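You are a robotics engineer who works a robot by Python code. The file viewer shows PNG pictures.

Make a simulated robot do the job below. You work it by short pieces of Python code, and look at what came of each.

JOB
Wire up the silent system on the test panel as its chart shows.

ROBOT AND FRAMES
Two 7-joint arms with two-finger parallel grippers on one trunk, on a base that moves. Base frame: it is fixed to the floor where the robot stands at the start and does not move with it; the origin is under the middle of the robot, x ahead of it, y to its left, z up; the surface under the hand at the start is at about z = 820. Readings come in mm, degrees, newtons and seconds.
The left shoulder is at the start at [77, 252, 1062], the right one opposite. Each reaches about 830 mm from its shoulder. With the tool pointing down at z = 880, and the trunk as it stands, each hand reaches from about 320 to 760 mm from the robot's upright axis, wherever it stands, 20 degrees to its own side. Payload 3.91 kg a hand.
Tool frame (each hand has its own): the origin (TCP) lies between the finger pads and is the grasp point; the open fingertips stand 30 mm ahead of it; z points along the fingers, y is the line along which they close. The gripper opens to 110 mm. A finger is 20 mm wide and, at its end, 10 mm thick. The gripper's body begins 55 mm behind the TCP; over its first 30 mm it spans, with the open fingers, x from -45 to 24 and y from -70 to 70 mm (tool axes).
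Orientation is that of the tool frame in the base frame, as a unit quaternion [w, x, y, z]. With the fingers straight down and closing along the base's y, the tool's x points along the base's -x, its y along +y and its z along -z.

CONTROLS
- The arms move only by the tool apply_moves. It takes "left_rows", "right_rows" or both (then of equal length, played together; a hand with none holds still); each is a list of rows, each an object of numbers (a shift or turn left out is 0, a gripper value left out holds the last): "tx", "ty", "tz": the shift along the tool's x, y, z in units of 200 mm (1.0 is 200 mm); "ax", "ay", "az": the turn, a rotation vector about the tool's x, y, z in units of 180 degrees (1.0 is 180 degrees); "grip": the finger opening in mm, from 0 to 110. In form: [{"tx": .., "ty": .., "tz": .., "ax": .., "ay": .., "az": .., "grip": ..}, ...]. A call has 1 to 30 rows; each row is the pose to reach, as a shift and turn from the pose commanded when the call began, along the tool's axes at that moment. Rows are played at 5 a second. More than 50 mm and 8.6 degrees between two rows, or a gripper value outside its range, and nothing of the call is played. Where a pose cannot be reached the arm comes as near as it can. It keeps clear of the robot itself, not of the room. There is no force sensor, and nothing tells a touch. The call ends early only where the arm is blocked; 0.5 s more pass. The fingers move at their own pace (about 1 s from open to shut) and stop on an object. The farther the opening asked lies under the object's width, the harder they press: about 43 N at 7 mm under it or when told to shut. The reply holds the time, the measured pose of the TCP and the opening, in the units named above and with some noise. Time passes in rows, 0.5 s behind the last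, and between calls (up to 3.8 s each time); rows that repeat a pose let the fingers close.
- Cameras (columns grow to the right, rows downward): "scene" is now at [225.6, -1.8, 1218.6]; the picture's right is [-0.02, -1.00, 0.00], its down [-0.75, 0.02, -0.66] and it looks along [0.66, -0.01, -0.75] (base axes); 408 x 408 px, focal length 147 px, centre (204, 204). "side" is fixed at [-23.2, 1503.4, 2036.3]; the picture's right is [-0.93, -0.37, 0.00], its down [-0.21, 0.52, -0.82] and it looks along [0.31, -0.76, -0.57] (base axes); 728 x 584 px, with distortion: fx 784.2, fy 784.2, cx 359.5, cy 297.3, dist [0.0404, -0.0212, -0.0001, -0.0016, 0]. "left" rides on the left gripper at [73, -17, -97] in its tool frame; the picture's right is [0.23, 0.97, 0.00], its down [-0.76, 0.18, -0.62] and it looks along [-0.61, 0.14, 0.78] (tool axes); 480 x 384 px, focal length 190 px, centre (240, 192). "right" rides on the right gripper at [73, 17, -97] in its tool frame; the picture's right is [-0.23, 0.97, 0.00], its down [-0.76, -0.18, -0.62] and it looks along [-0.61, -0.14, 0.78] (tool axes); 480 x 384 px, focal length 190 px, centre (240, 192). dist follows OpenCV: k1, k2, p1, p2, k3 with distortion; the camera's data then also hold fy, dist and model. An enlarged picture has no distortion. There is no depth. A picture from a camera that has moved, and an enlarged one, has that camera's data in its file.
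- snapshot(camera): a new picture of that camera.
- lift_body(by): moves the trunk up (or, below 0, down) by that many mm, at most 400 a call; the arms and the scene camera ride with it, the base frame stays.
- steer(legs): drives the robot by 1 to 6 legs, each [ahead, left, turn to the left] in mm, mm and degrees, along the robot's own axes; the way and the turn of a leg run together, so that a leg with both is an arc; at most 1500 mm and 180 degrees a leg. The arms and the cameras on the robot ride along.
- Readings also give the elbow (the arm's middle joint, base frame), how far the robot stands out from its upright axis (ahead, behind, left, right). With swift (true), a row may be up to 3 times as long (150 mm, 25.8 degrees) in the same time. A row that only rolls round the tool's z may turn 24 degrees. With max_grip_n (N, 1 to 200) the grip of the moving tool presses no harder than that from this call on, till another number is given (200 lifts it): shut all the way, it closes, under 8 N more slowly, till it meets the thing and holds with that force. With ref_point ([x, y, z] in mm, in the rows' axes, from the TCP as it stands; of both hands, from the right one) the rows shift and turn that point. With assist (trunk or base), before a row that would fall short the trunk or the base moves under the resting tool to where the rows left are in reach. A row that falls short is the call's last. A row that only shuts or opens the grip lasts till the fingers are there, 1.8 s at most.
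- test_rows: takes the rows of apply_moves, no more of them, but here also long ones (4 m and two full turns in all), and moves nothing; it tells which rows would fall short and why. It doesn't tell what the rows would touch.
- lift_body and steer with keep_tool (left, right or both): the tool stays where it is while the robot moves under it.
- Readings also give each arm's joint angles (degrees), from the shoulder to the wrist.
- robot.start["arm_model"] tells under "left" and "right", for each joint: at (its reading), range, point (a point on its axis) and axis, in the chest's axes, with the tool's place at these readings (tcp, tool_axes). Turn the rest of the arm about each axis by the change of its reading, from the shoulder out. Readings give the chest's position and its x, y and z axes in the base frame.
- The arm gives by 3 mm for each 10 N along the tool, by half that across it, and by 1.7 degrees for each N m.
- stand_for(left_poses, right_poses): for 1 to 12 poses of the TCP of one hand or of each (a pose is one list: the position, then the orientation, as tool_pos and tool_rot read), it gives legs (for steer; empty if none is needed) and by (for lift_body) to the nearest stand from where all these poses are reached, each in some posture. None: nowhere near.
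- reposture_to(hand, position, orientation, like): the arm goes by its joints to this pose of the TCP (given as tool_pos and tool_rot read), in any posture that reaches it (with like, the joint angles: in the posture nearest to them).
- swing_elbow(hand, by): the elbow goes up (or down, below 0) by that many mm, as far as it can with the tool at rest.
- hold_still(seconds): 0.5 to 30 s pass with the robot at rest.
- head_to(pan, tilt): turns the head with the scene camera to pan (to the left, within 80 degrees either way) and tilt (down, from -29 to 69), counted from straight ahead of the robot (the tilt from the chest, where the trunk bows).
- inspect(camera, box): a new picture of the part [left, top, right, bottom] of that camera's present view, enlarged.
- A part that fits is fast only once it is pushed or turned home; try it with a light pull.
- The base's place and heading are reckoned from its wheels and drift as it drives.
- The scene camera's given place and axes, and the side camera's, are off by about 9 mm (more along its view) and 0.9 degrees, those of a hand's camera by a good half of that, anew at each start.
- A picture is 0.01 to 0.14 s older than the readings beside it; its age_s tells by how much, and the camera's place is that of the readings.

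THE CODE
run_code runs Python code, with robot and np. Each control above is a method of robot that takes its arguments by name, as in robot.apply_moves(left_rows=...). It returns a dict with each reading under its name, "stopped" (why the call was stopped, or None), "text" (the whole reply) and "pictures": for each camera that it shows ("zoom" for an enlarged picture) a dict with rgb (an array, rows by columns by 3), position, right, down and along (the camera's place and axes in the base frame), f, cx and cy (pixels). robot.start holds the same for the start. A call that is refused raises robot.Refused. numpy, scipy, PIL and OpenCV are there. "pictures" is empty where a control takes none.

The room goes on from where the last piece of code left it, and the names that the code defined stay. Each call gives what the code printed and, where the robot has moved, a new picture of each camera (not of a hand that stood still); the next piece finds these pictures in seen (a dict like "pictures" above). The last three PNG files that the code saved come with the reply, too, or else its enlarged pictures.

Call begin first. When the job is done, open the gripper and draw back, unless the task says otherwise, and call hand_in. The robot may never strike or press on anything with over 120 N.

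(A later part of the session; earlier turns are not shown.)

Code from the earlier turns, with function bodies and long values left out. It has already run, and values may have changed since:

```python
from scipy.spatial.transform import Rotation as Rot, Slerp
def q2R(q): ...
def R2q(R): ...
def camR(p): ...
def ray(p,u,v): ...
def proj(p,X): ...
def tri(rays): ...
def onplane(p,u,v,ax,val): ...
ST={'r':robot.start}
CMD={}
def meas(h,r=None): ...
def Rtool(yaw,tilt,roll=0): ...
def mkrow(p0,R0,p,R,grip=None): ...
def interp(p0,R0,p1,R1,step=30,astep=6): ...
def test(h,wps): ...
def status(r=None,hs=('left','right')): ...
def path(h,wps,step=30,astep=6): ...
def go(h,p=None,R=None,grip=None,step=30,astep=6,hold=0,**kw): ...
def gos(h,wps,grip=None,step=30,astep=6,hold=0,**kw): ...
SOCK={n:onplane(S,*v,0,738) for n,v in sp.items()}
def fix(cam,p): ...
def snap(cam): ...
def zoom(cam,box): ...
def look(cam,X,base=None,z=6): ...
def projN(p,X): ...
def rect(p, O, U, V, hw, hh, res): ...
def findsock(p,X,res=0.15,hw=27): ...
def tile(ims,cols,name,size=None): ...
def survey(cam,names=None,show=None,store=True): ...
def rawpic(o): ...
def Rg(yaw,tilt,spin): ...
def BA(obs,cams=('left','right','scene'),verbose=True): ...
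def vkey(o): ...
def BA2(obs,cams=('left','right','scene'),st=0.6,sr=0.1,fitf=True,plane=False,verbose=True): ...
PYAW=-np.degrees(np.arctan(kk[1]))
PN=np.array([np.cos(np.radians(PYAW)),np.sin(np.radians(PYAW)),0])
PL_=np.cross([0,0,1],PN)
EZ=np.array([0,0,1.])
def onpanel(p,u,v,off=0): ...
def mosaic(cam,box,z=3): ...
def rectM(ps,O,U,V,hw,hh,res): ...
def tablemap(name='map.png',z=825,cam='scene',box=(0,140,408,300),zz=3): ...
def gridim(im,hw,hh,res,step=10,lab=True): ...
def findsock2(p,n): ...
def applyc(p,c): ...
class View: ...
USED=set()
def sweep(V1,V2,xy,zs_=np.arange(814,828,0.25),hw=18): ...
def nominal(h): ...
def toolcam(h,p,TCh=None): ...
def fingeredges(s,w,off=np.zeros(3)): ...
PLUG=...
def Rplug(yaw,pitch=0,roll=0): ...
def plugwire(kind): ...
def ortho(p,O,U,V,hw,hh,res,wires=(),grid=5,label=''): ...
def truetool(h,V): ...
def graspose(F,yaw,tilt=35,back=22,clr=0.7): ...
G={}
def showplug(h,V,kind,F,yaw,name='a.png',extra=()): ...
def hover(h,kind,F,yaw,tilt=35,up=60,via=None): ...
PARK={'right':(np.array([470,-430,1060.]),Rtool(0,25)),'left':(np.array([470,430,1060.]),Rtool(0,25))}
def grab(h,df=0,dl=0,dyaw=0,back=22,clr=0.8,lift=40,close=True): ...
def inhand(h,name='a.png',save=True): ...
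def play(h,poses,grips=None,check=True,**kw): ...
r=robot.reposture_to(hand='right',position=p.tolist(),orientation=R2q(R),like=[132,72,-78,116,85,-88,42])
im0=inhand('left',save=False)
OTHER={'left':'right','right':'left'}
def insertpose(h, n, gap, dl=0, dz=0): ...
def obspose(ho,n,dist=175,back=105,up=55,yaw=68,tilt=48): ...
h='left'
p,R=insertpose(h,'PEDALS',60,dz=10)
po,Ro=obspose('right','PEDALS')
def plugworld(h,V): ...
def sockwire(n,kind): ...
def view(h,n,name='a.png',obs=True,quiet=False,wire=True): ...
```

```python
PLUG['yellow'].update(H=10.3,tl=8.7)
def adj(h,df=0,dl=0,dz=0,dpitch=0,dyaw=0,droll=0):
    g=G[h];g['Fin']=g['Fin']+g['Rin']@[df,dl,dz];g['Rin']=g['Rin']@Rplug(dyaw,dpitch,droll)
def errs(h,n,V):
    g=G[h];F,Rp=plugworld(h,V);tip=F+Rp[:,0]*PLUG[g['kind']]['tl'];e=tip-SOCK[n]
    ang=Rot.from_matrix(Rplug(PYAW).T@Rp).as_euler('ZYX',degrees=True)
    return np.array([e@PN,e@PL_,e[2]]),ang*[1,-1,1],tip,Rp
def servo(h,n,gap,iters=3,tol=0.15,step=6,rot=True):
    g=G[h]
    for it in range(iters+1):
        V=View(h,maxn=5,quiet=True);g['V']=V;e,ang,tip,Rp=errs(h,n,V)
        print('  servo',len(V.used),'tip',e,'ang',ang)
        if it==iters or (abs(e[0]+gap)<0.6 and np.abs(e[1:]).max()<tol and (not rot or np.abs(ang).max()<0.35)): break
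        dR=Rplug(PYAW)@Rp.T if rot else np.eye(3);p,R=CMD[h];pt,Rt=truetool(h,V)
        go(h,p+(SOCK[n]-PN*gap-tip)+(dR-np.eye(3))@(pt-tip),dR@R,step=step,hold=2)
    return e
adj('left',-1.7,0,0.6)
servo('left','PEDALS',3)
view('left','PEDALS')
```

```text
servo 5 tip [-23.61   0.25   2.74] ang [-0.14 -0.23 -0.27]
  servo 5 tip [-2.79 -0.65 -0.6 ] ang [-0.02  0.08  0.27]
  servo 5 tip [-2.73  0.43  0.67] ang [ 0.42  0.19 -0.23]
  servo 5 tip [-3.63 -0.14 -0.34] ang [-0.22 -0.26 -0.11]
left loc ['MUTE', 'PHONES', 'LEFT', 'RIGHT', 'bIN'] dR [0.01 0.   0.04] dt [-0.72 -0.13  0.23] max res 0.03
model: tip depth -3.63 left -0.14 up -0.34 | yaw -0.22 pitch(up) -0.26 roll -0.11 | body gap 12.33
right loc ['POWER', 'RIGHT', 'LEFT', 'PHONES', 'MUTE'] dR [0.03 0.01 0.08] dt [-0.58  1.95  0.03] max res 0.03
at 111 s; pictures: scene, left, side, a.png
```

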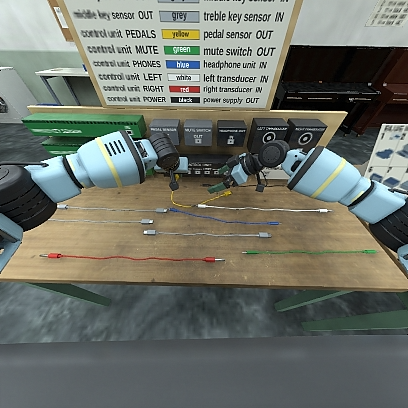

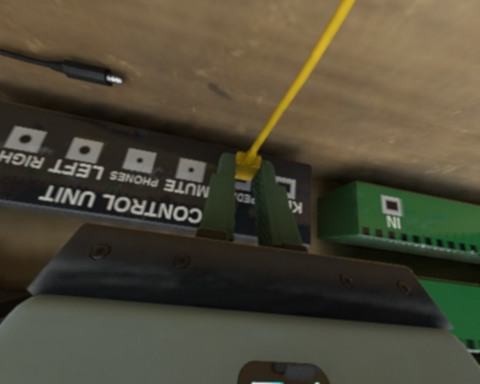

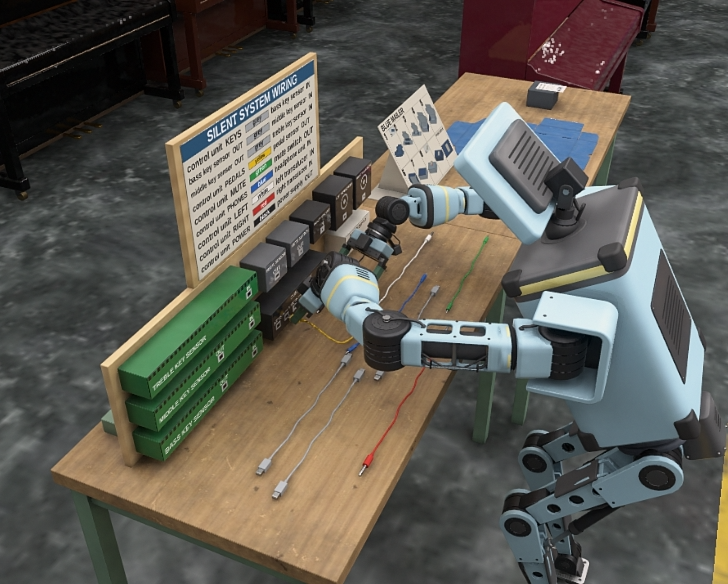

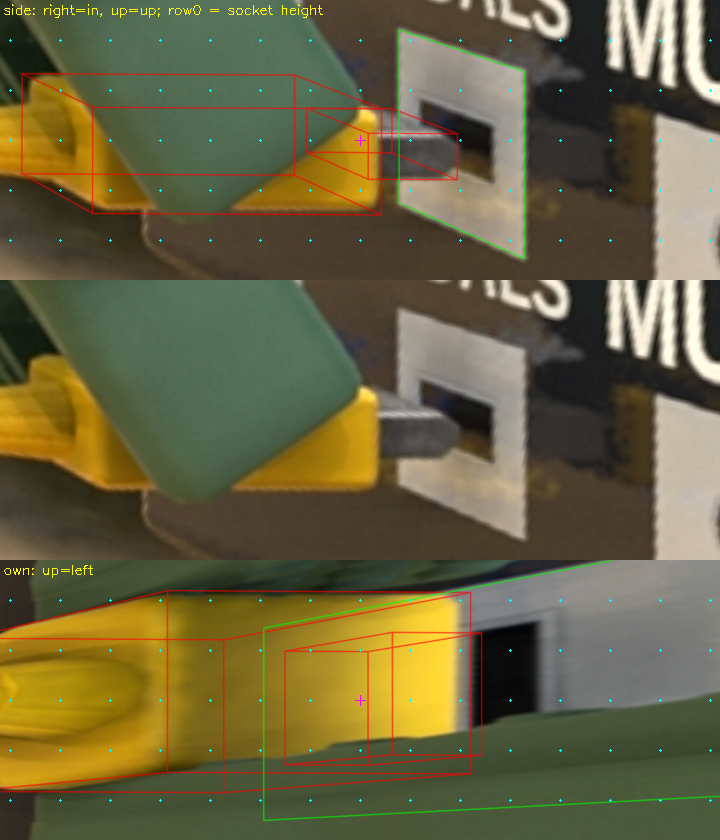

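```python
def push(h,d,dl=0,dz=0,step=2.0):
    n=G[h]['n'];go(h,CMD[h][0]+PN*d+PL_*dl+EZ*dz,step=step,hold=1)
    V=View(h,maxn=5,quiet=True);e,ang,tip,Rp=errs(h,n,V);G[h]['V']=V
    print(f'  push {d:+.1f}:',len(V.used),'tip',e,'ang',ang,'body gap %.2f'%(PLUG[G[h]['kind']]['tl']-e[0]),'grip',ST['r'][h+'_grip_width']);return e
push('left',5,0,0.2);push('left',4);push('left',3);push('left',2)
view('left','PEDALS',quiet=True)
```

```text
push +5.0: 5 tip [ 0.85 -0.44 -0.03] ang [-0.18 -0.52 -0.11] body gap 7.85 grip 15.7
  push +4.0: 5 tip [ 2.76 -0.4   0.01] ang [-0.26 -0.67 -0.08] body gap 5.94 grip 15.7
  push +3.0: 4 tip [ 4.37 -0.36 -0.05] ang [-0.19 -0.87 -0.07] body gap 4.33 grip 15.7
  push +2.0: 4 tip [ 7.52 -0.44 -0.12] ang [-0.15 -0.85 -0.07] body gap 1.18 grip 15.7
model: tip depth 7.51 left -0.44 up -0.12 | yaw -0.15 pitch(up) -0.85 roll -0.07 | body gap 1.18
at 114 s; pictures: scene, left, side, a.png
```

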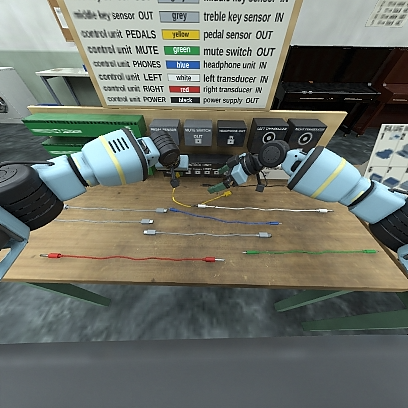

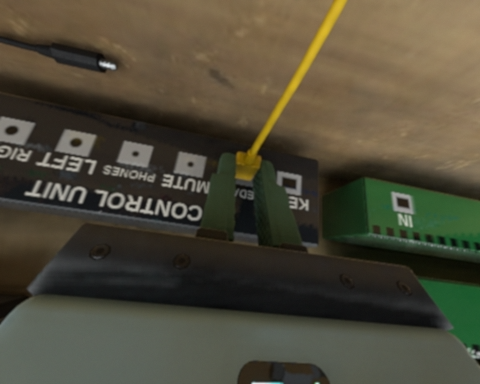

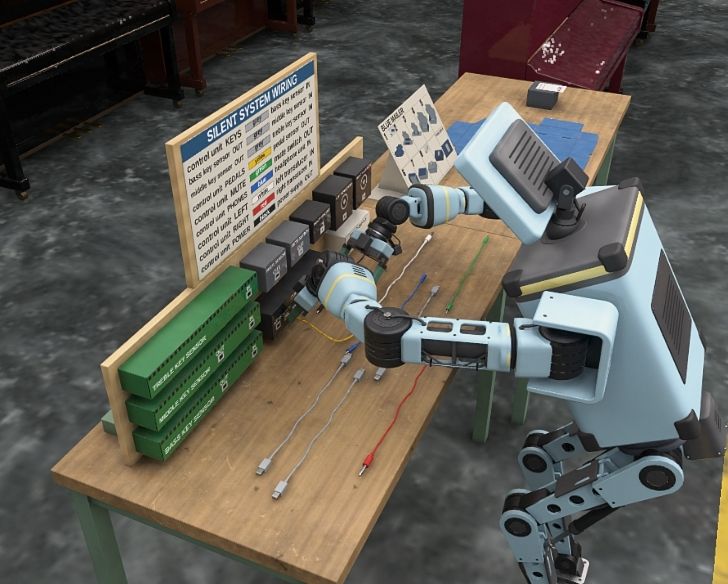

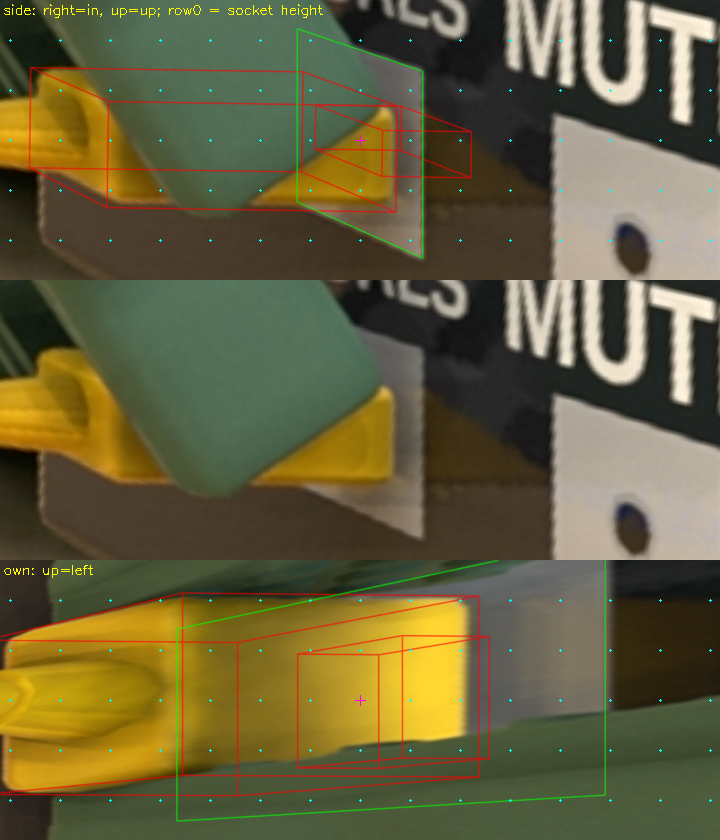

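```python
push('left',1.5);push('left',1.5);push('left',1.0)
view('left','PEDALS',quiet=True,name='a.png')
push('left',-3);push('left',-2.5);push('left',-1.5)
view('left','PEDALS',quiet=True,name='b.png')
```

```text
push +1.5: 4 tip [ 8.27 -0.36 -0.12] ang [-0.22 -0.85 -0.06] body gap 0.43 grip 15.7
  push +1.5: 4 tip [ 8.32 -0.42 -0.11] ang [-0.24 -0.93  0.04] body gap 0.38 grip 15.7
  push +1.0: 4 tip [ 8.33 -0.43 -0.13] ang [-0.25 -0.9   0.19] body gap 0.37 grip 15.7
model: tip depth 8.33 left -0.43 up -0.13 | yaw -0.25 pitch(up) -0.90 roll 0.19 | body gap 0.37
  push -3.0: 4 tip [ 8.37 -0.41 -0.12] ang [-0.25 -0.56  0.15] body gap 0.33 grip 15.7
  push -2.5: 4 tip [ 8.36 -0.43 -0.08] ang [-0.26 -0.21  0.1 ] body gap 0.34 grip 15.7
  push -1.5: 4 tip [ 8.37 -0.43 -0.09] ang [-0.28 -0.09  0.06] body gap 0.33 grip 15.7
model: tip depth 8.38 left -0.43 up -0.09 | yaw -0.27 pitch(up) -0.09 roll 0.06 | body gap 0.32
at 118 s; pictures: scene, side, a.png, b.png
```

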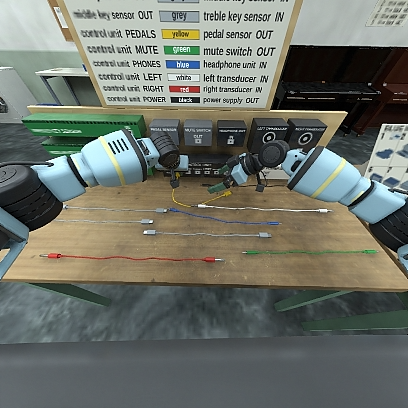

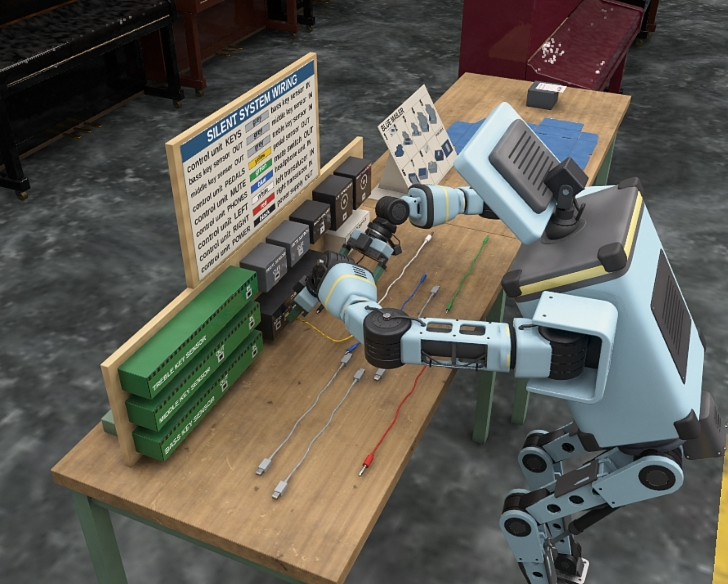

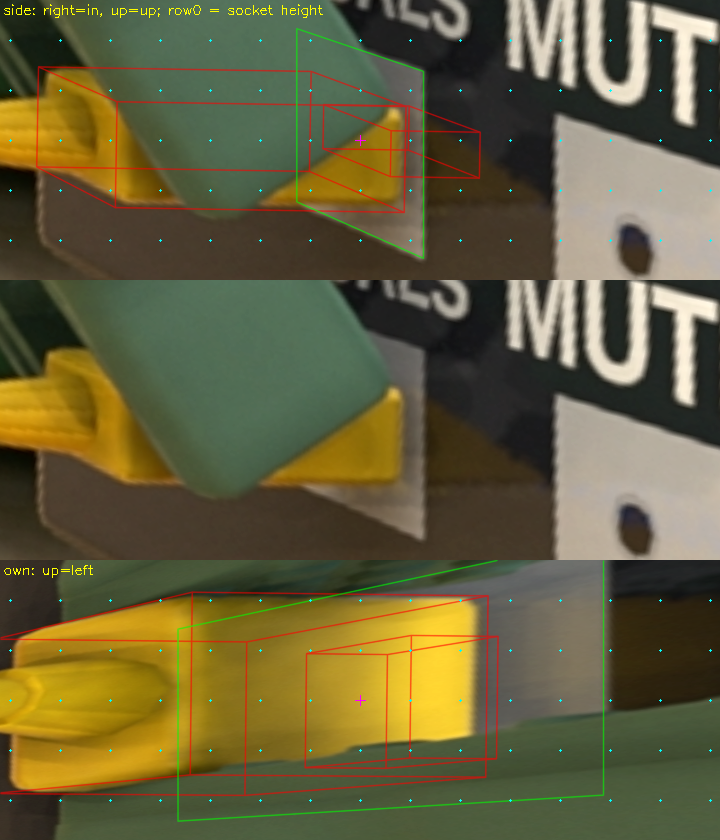

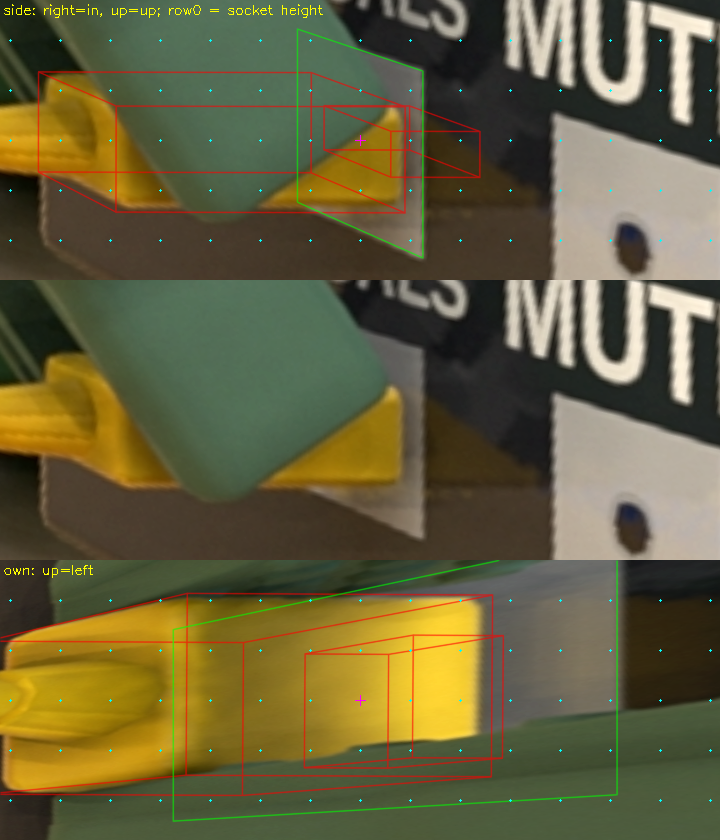

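```python
push('left',-1.0);push('left',3.0);push('left',-1.0)
def release(h,back=70):
    g=G[h];w=PLUG[g['kind']]['W']+9;go(h,grip=w,hold=2);p,R=CMD[h]
    gos(h,[(p+[0,0,18]-PN*10,R),(p+[0,0,50]-PN*back,R)],step=12);USED.add(g['n'])
def checkplug(h,name='a.png'):
    g=G[h];n=g['n'];VO=View(OTHER[h],maxn=5,quiet=True);z=VO.look(SOCK[n]-PN*15,60)
    W=SOCK[n]+plugwire(g['kind'])@Rplug(PYAW).T
    tile([ortho(z,SOCK[n]-PN*15,PN,-EZ,36,14,0.1,[(W,(255,0,0))],grid=0,label=n+': red = fully seated')],1,name)
release('left');checkplug('left')
```

```text
push -1.0: 4 tip [ 8.35 -0.41 -0.07] ang [-0.27  0.05  0.03] body gap 0.35 grip 15.7
  push +3.0: 4 tip [ 8.36 -0.4  -0.11] ang [-0.25 -0.28  0.05] body gap 0.34 grip 15.7
  push -1.0: 4 tip [ 8.39 -0.44 -0.1 ] ang [-0.23 -0.26  0.05] body gap 0.31 grip 15.7
at 123 s; pictures: scene, left, side, a.png
```

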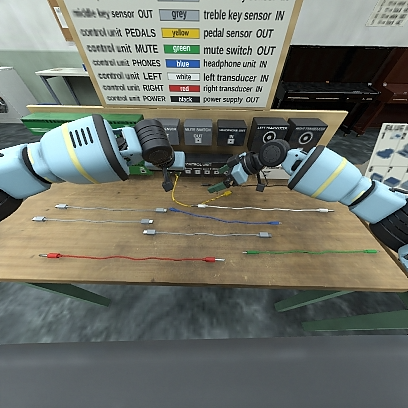

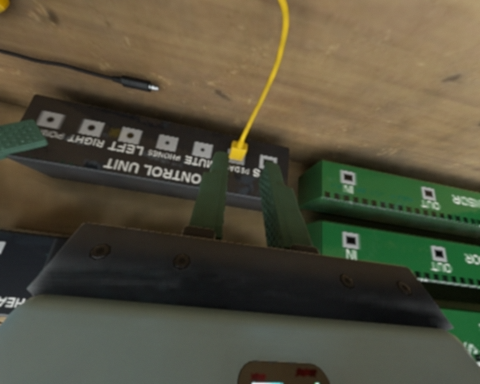

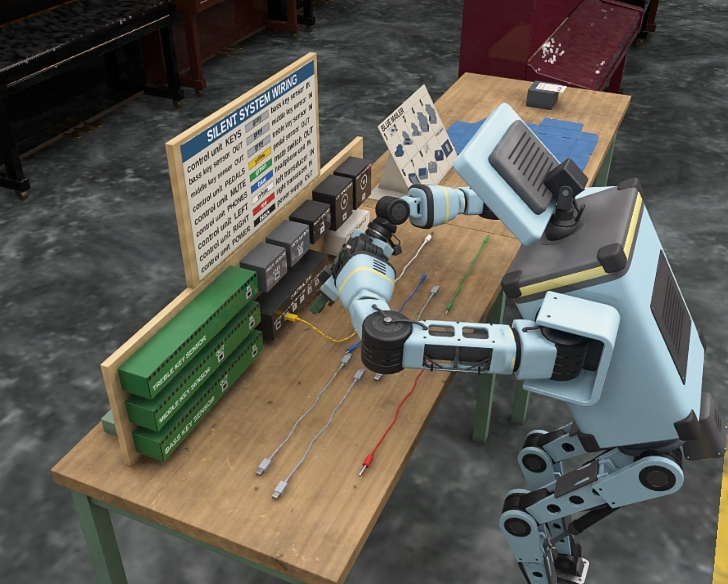

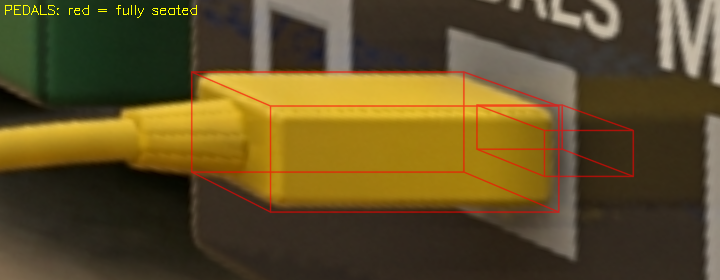

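```python
def away(h):
    p,R=CMD[h];pp,Rp=PARK[h]
    mid=np.array([min(p[0],max(p[0]-60,560)),p[1],max(p[2]+40,1000)])
    gos(h,[(mid,R),(pp,Rp)],step=35,astep=7)
away('right');away('left');tablemap();status()
```

```text
left pos [ 467.8  429.6 1060.4] err [-2.2 -0.4  0.4] rot err [-0.4  -0.07 -0.32] grip 25.7 q [127, 82, -70, 116, 89, -92, 34] elb [147, 577, 1104]
right pos [ 470.3 -429.5 1059. ] err [ 0.3  0.5 -1. ] rot err [-0.09  0.04 -0.14] grip 110.1 q [123, 81, -65, 116, 88, -94, 34] elb [154, -573, 1099]
t 129.3 base [2.5, -2.4, -0.0] chest [55.7, 0.9, 1097.2] stopped None
at 129 s; pictures: scene, right, left, side, map.png
```

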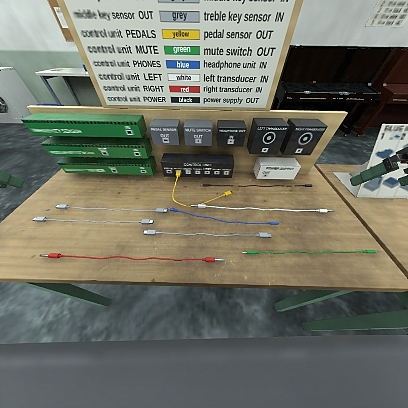

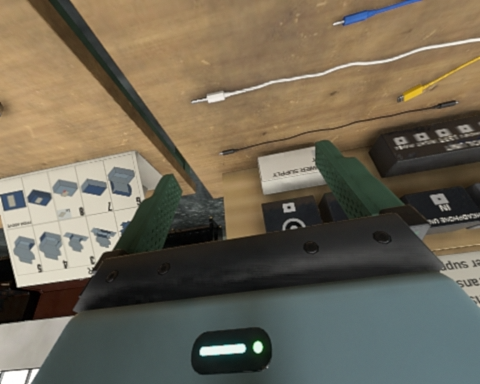

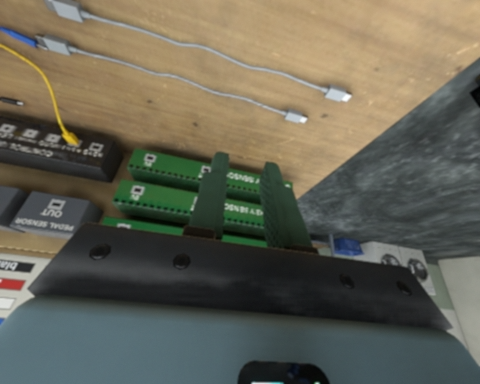

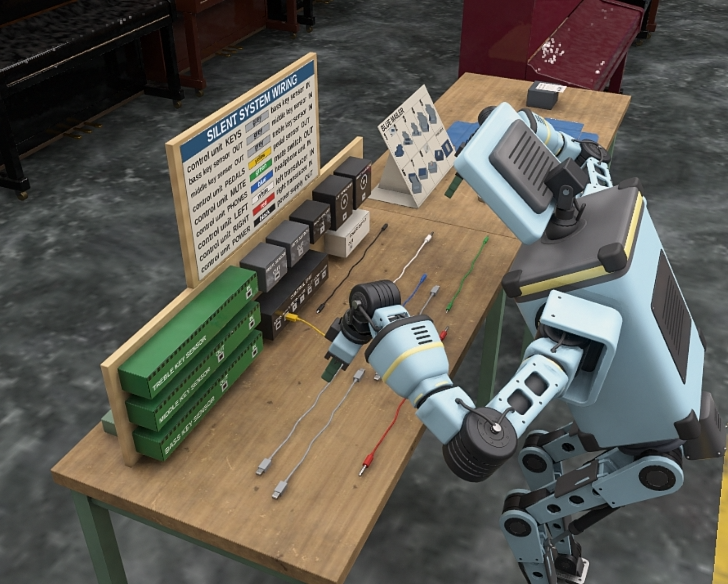

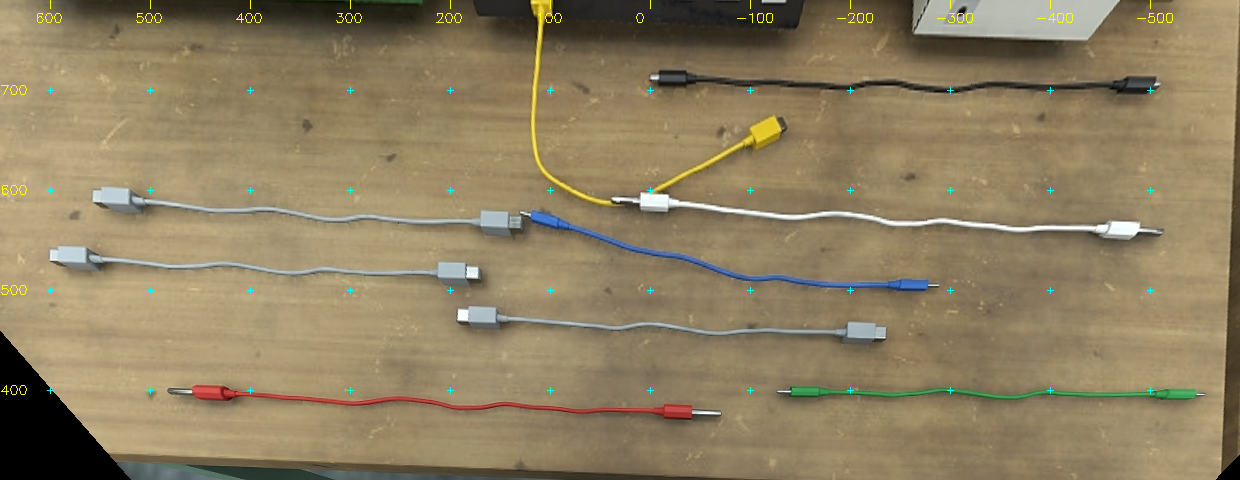

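```python
hover('left','grey',(566,141),-92)
```

```text
left loc ['KEYS', 'MUTE', 'PHONES', 'LEFT', 'RIGHT'] dR [-0.07  0.02 -0.05] dt [-0.18 -0.3  -0.29] max res 0.24
true-cmd [-2.49 -0.82  2.1 ] [-0.13  0.36  0.04]
left pos [567.3 162.  910.1] err [ 0.57 -0.   -1.31] rot err [-0.15  0.37  0.19] grip 31.7 q [106, 44, -72, 90, 106, -74, -50] elb [328, 460, 1035]
t 133.5 base [2.5, -2.4, -0.0] chest [55.4, 0.1, 1098.2] stopped None
at 133 s; pictures: scene, left, side, a.png
```

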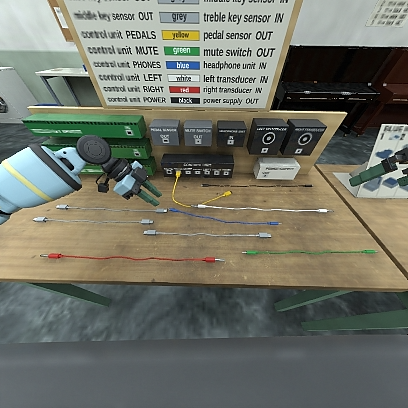

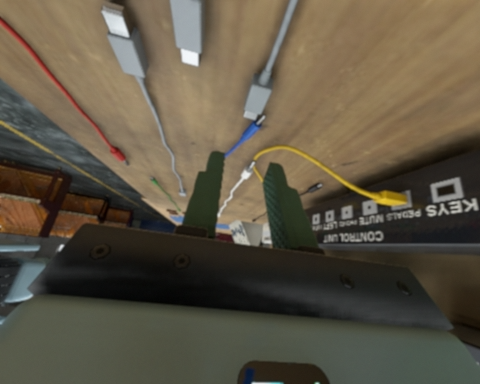

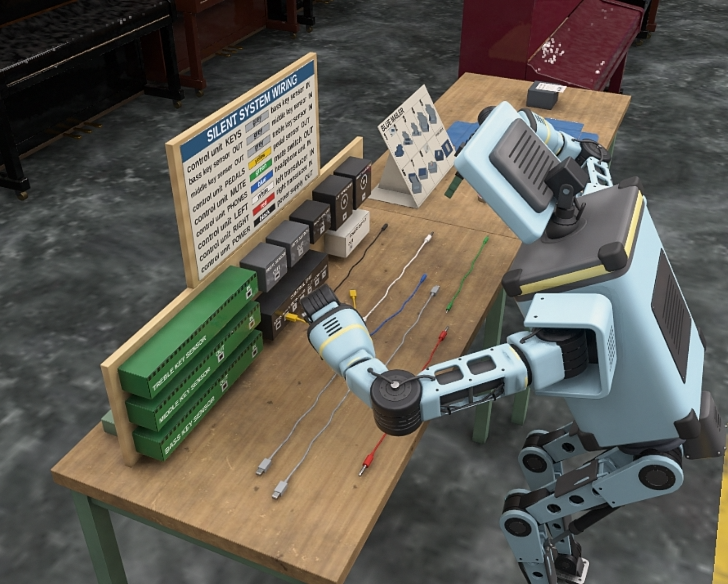

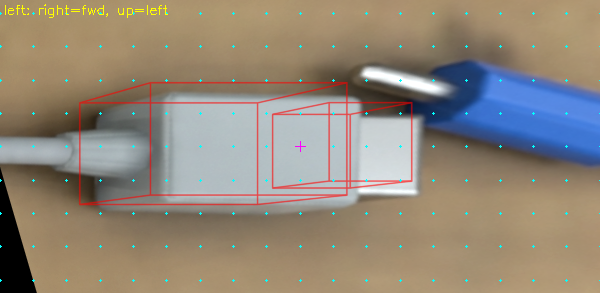

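```python
grab('left',2.2,-1.8,0,lift=50)
def bring(h,n,via=(),gap=12,obs=True,**ok):
    p,R=insertpose(h,n,60,dz=8)
    gos(h,list(via)+[(p,R)],step=20,astep=5)
    if obs: observer(OTHER[h],n,**ok)
    go(h,*insertpose(h,n,gap+6),step=12,hold=1)
    servo(h,n,gap,iters=1)
def observer(ho,n,**ok):
    po,Ro=obspose(ho,n,**ok);s=-1 if ho=='right' else 1
    gos(ho,[(po+[-60,s*100,80],Rtool(-s*40,40)),(po,Ro)],grip=110,hold=1)
bring('left','KEYS',via=[([600,170,915],Rtool(-60,35))],up=70)
view('left','KEYS',quiet=True)
```

```text
left loc ['PHONES'] dR [-0.    0.   -0.08] dt [-0.76 -0.52 -0.01] max res 0.01
off [-3.27  0.43  1.79]
left no sockets seen
apex height 1.889472601232228 err [ 3.   -0.39  1.08]
grip 14.5
grip 14.5
  servo 5 tip [-19.65   0.57   1.78] ang [ 0.18 -0.14 -0.11]
  servo 5 tip [-12.38  -1.57  -0.25] ang [ 0.13 -0.1  -0.12]
model: tip depth -12.38 left -1.57 up -0.25 | yaw 0.13 pitch(up) -0.10 roll -0.12 | body gap 24.38
at 149 s; pictures: scene, right, left, side, a.png
```

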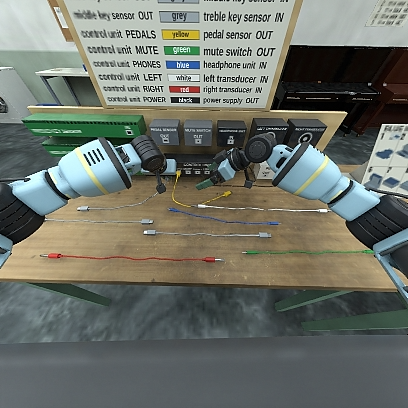

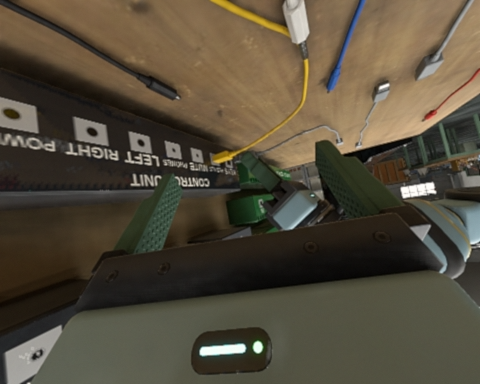

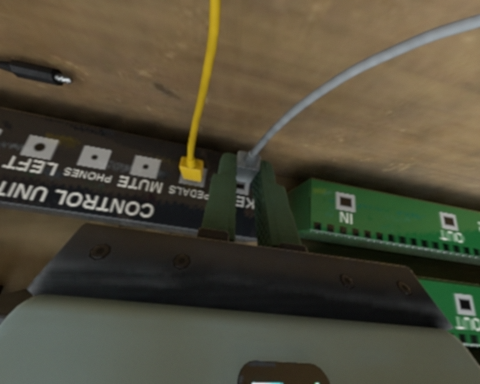

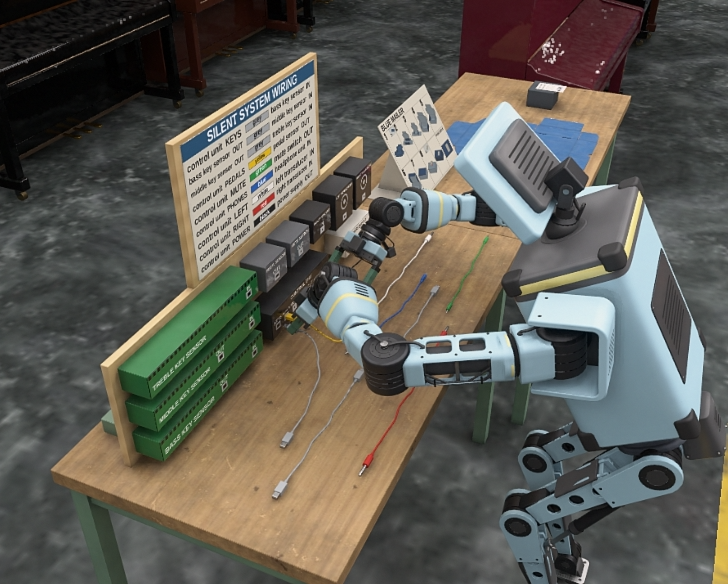

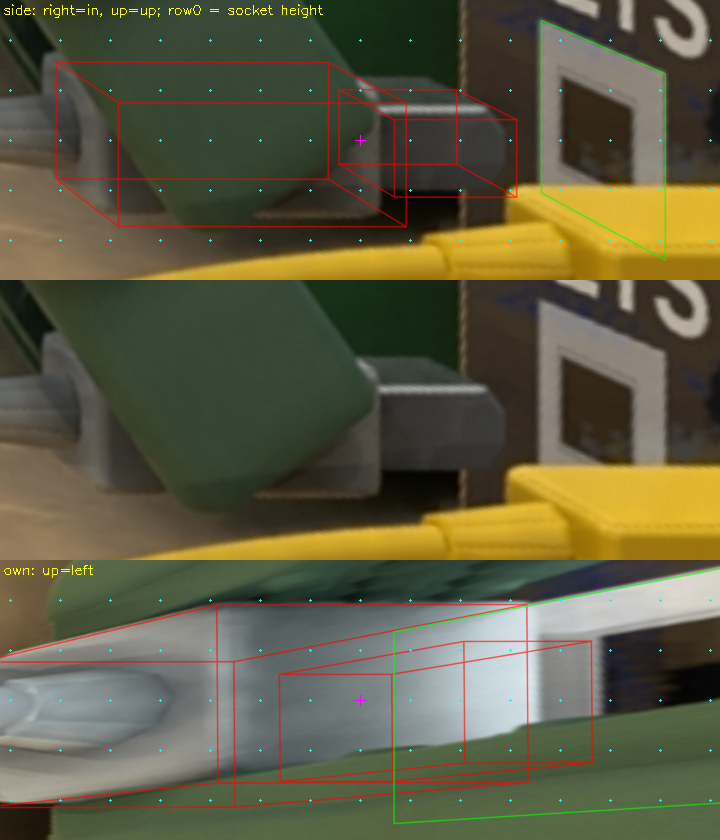

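```python
PLUG['grey'].update(th=8,tl=12.6,W=15.6,H=12.4,L=27.5)
adj('left',-1.9,0,0.9)
def fine(h,n,gap=2.5,iters=6,tol=0.22):
    g=G[h];g['n']=n
    for it in range(iters+1):
        V=View(h,maxn=5,quiet=True);g['V']=V;e,ang,tip,Rp=errs(h,n,V)
        print('  fine',len(V.used),'tip',e,'ang',ang)
        if it==iters or (abs(e[0]+gap)<0.9 and np.abs(e[1:]).max()<tol): break
        d=(SOCK[n]-PN*gap-tip)
        if it>0: d=d*0.7
        go(h,CMD[h][0]+d,step=5,hold=2)
    return e
fine('left','KEYS');view('left','KEYS',quiet=True)
```

```text
fine 5 tip [-13.68  -1.58   0.65] ang [ 0.13 -0.1  -0.12]
  fine 5 tip [-1.96  0.74  0.07] ang [ 0.13 -0.06 -0.11]
  fine 5 tip [-3.08  0.79  0.12] ang [ 0.19 -0.06 -0.12]
  fine 5 tip [-3.03 -0.23 -0.1 ] ang [ 0.18 -0.11 -0.11]
  fine 5 tip [-1.99 -0.43 -0.13] ang [ 0.17 -0.04 -0.11]
  fine 5 tip [-2.02 -0.31 -0.15] ang [ 0.17 -0.04 -0.11]
  fine 5 tip [-3.03  1.   -0.23] ang [ 0.2  -0.1  -0.11]
model: tip depth -3.03 left 1.01 up -0.23 | yaw 0.20 pitch(up) -0.10 roll -0.11 | body gap 15.63
at 153 s; pictures: scene, left, side, a.png
```

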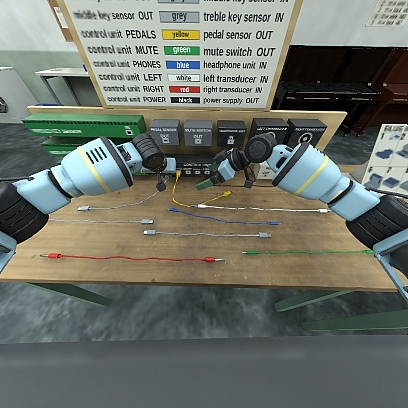

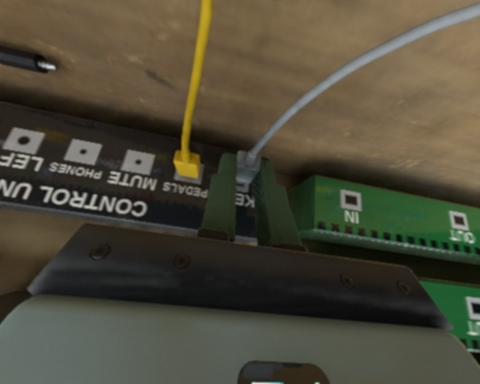

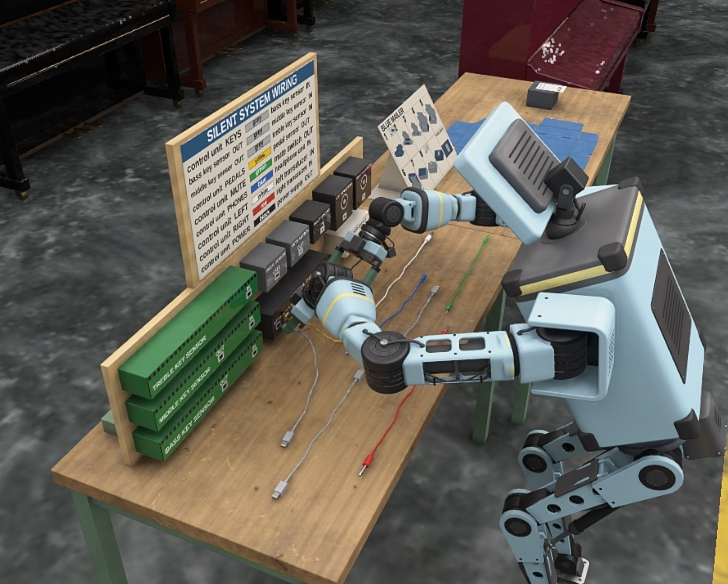

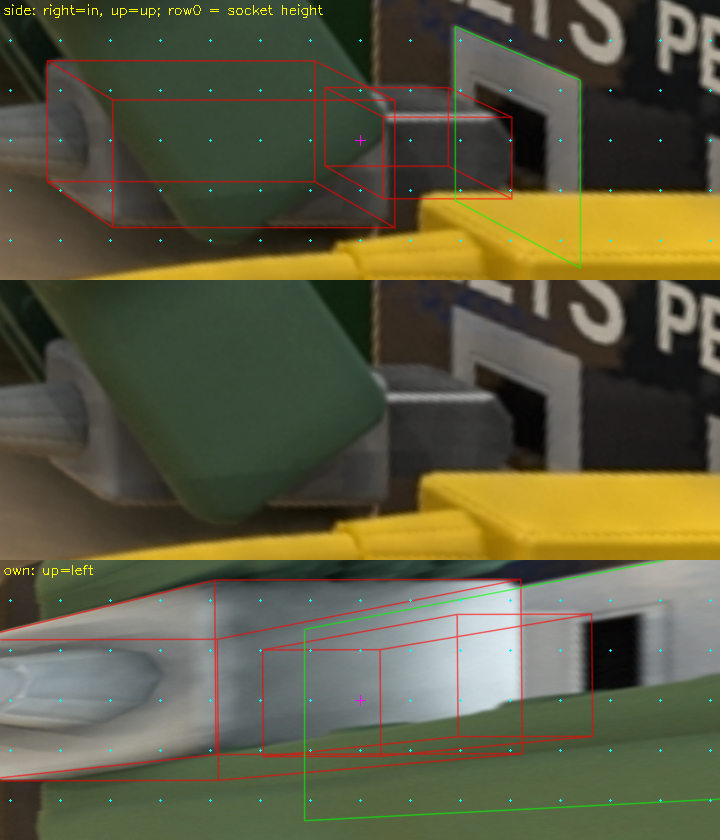

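```python
def fine(h,n,gap=2.5,iters=4,tol=0.3):
    g=G[h];g['n']=n
    for it in range(iters+1):
        V=View(h,maxn=5,quiet=True);g['V']=V;e,ang,tip,Rp=errs(h,n,V)
        print('  fine',len(V.used),'tip',e,'ang',ang)
        if it==iters or (it>0 and abs(e[0]+gap)<0.9 and np.abs(e[1:]).max()<tol): break
        d=(SOCK[n]-PN*gap-tip);p=CMD[h][0]+d
        gos(h,[(p-PN*7,None),(p,None)],step=3.5,hold=1)
    return e
def insert(h,maxlag=7.0,pull=2.0):
    g=G[h];n=g['n'];tl=PLUG[g['kind']]['tl'];e0,_,_,_=errs(h,n,g['V']);cmd=e0[0];e=e0;last=e0[0];still=0
    for k in range(20):
        lag=cmd-e[0];rem=tl-e[0]
        d=min(4.0,maxlag-lag+0.01) if rem>3 else min(2.0,maxlag-lag+0.01)
        if k==0: d=-e0[0]+2
        if d<0.6: break
        e=push(h,d);cmd+=d
        still=still+1 if (e[0]-last<0.15) else 0;last=e[0]
        if tl-e[0]<1.5 and still>=2: break
    lag=cmd-e[0];g['lag']=lag;print('lag',round(lag,2),'body gap',round(tl-e[0],2))
    if tl-e[0]<1.5:
        e1=push(h,-lag-pull);print('moved under pull',round(e1[0]-e[0],2));push(h,pull+0.7);g['lag']=0.7
        return abs(e1[0]-e[0])<0.4
    return False
e=fine('left','KEYS')
if np.abs(e[1:]).max()<0.6: print(insert('left'))
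view('left','KEYS',quiet=True)
```

```text
fine 5 tip [-3.03  1.01 -0.23] ang [ 0.2  -0.1  -0.11]
  fine 5 tip [-2.63 -0.35  0.52] ang [ 0.16 -0.11 -0.08]
  fine 5 tip [-2.26 -0.01  0.1 ] ang [ 0.15 -0.05 -0.13]
  push +4.3: 5 tip [ 1.59  0.02 -0.11] ang [ 0.14 -0.18 -0.12] body gap 11.01 grip 14.5
  push +4.0: 3 tip [ 5.09 -0.2  -0.17] ang [ 0.23 -0.31 -0.11] body gap 7.51 grip 14.5
  push +4.0: 3 tip [ 7.09 -0.14 -0.15] ang [ 0.21 -0.39 -0.07] body gap 5.51 grip 14.5
  push +4.0: 3 tip [10.06 -0.12 -0.17] ang [ 0.13 -0.6  -0.11] body gap 2.54 grip 14.5
  push +2.0: 3 tip [12.33 -0.22 -0.24] ang [ 0.25 -0.66 -0.05] body gap 0.27 grip 14.5
  push +2.0: 3 tip [12.55 -0.21 -0.25] ang [ 0.2  -0.79 -0.03] body gap 0.05 grip 14.5
  push +1.6: 3 tip [12.56 -0.05 -0.25] ang [ 0.04 -1.01 -0.03] body gap 0.04 grip 14.5
lag 7.0 body gap 0.04
  push -9.0: 3 tip [12.49 -0.17 -0.09] ang [-0.32  0.27  0.02] body gap 0.11 grip 14.5
moved under pull -0.08
  push +2.7: 3 tip [12.5  -0.14 -0.14] ang [-0.39  0.09 -0.03] body gap 0.10 grip 14.5
True
model: tip depth 12.50 left -0.14 up -0.14 | yaw -0.39 pitch(up) 0.09 roll -0.03 | body gap 0.10
at 163 s; pictures: scene, left, side, a.png
```

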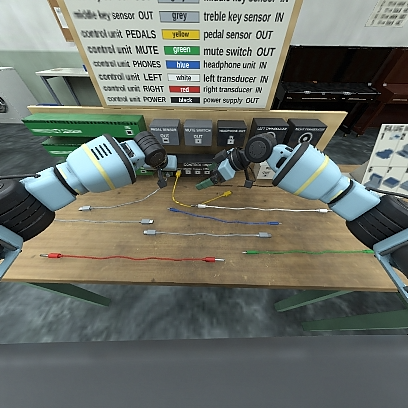

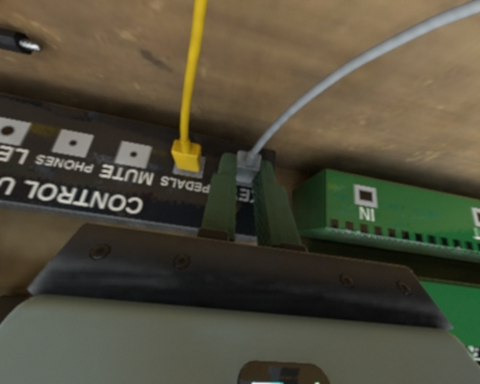

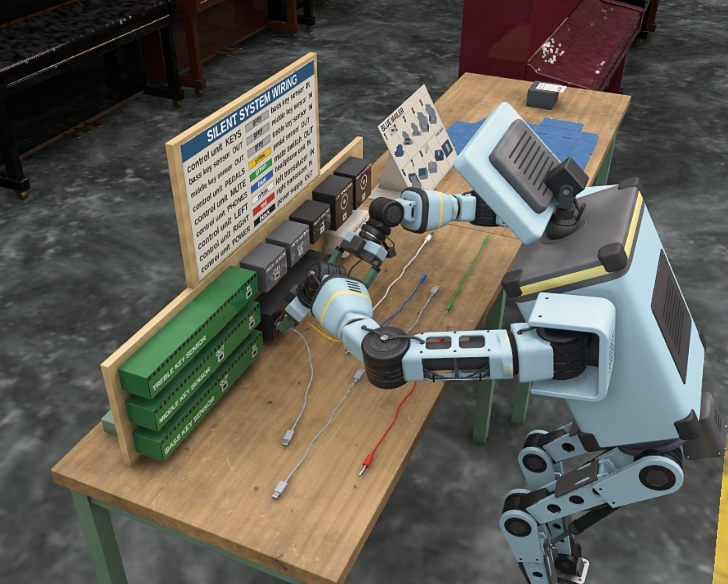

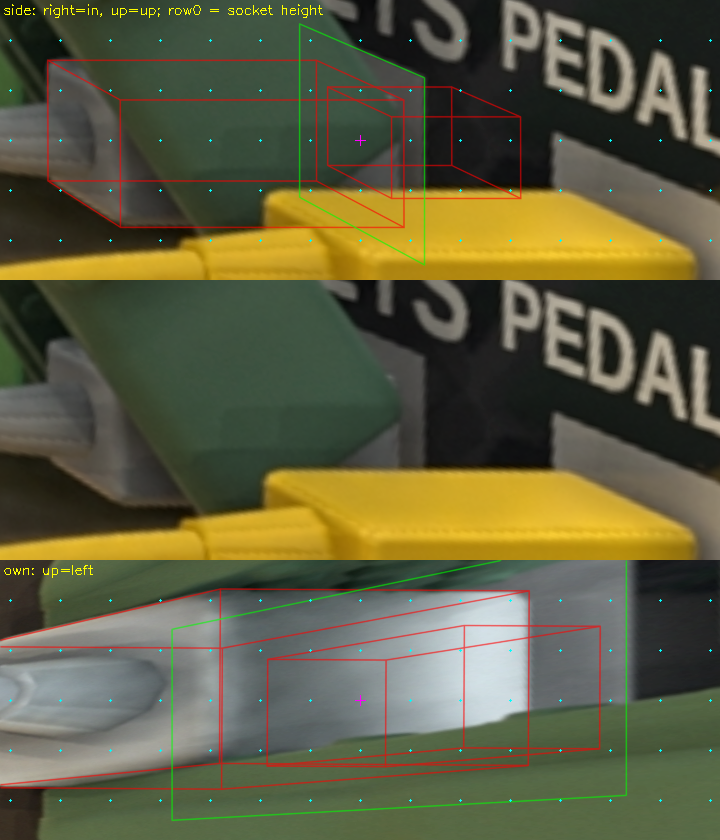

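```python
def finish(h,**kw):
    release(h);checkplug(h);away(OTHER[h]);away(h);tablemap(**kw)
def frommap(front,back):
    F=np.array([790-front[1],650-front[0]],float);B=np.array([790-back[1],650-back[0]],float);d=F-B
    return F,float(np.degrees(np.arctan2(d[1],d[0])))
finish('left')
```

```text
at 173 s; pictures: scene, right, left, side, a.png, map.png
```

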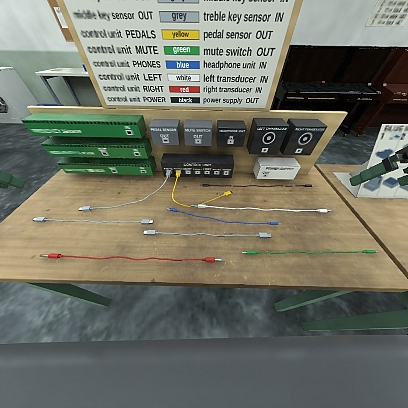

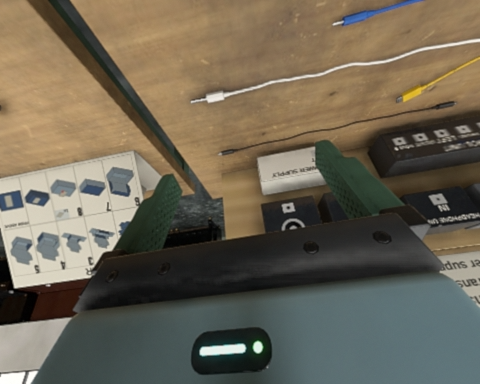

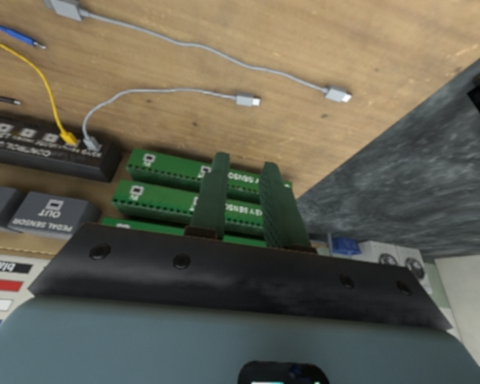

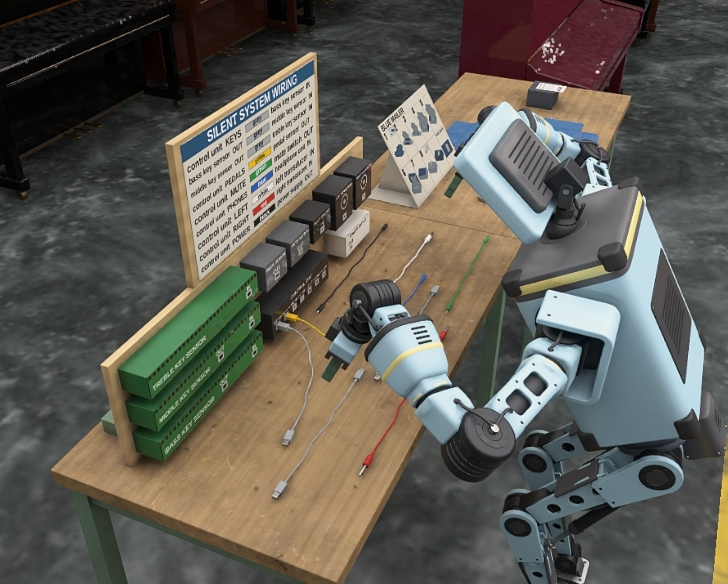

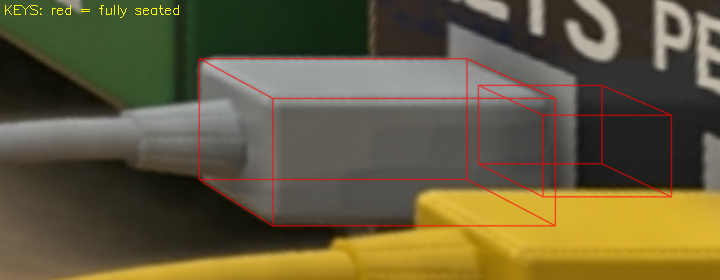

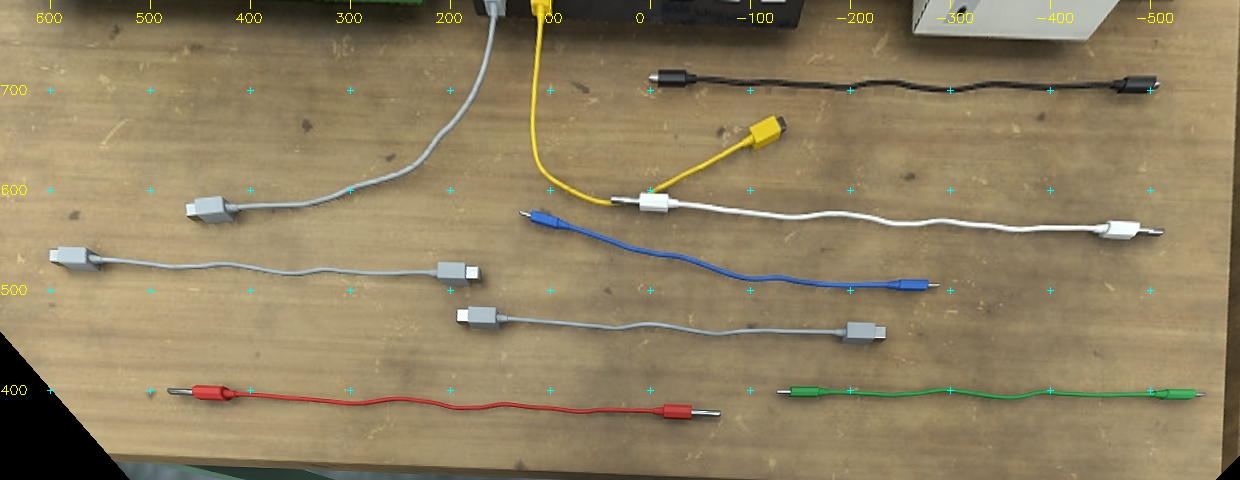

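```python
hover('left','grey',(579,450),93,via=[([560,430,980],Rtool(40,35))])
```

```text
left no sockets seen
true-cmd [-1.68  0.69  1.5 ] [ 0.03  0.34 -0.18]
left pos [577.6 427.9 910.4] err [-2.5  -1.11 -1.01] rot err [-0.04  0.35 -0.09] grip 31.9 q [126, 47, -101, 84, 67, -105, 127] elb [321, 478, 1104]
t 177.0 base [2.4, -2.4, -0.0] chest [55.7, 0.1, 1098.0] stopped None
at 177 s; pictures: scene, left, side, a.png
```

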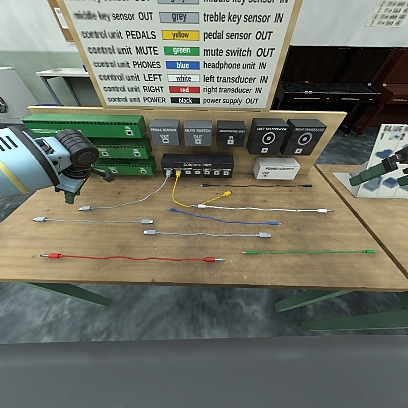

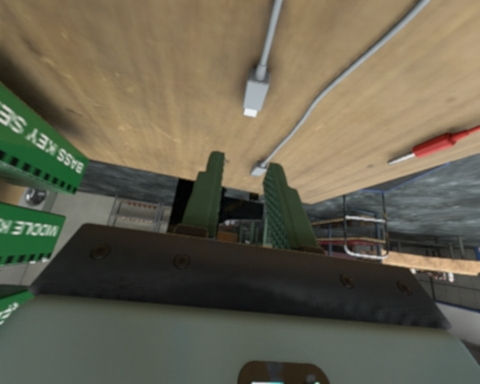

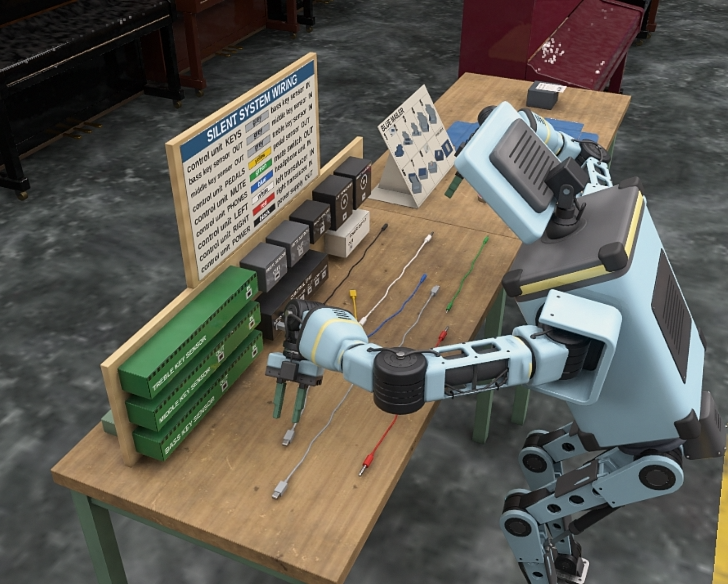

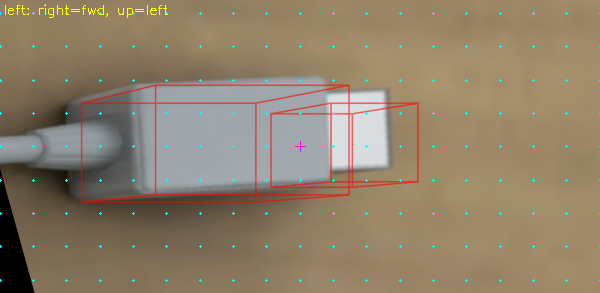

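```python
grab('left',-2.8,1.8,2.5,lift=50)
bring('left','bIN',via=[([610,370,915],Rtool(55,35))],up=70)
view('left','bIN',quiet=True)
```

```text
left no sockets seen
off [-1.48  0.08  0.93]
left no sockets seen
apex height 0.02473896465744474 err [ 1.    0.52 -0.78]
grip 15.0
grip 15.0
  servo 1 tip [-18.69   0.25   1.55] ang [-0.01 -0.12 -0.18]
  servo 1 tip [-12.07  -0.73   0.14] ang [-0.01 -0.21 -0.21]
model: tip depth -12.07 left -0.73 up 0.14 | yaw -0.01 pitch(up) -0.21 roll -0.21 | body gap 24.67
at 194 s; pictures: scene, right, left, side, a.png
```

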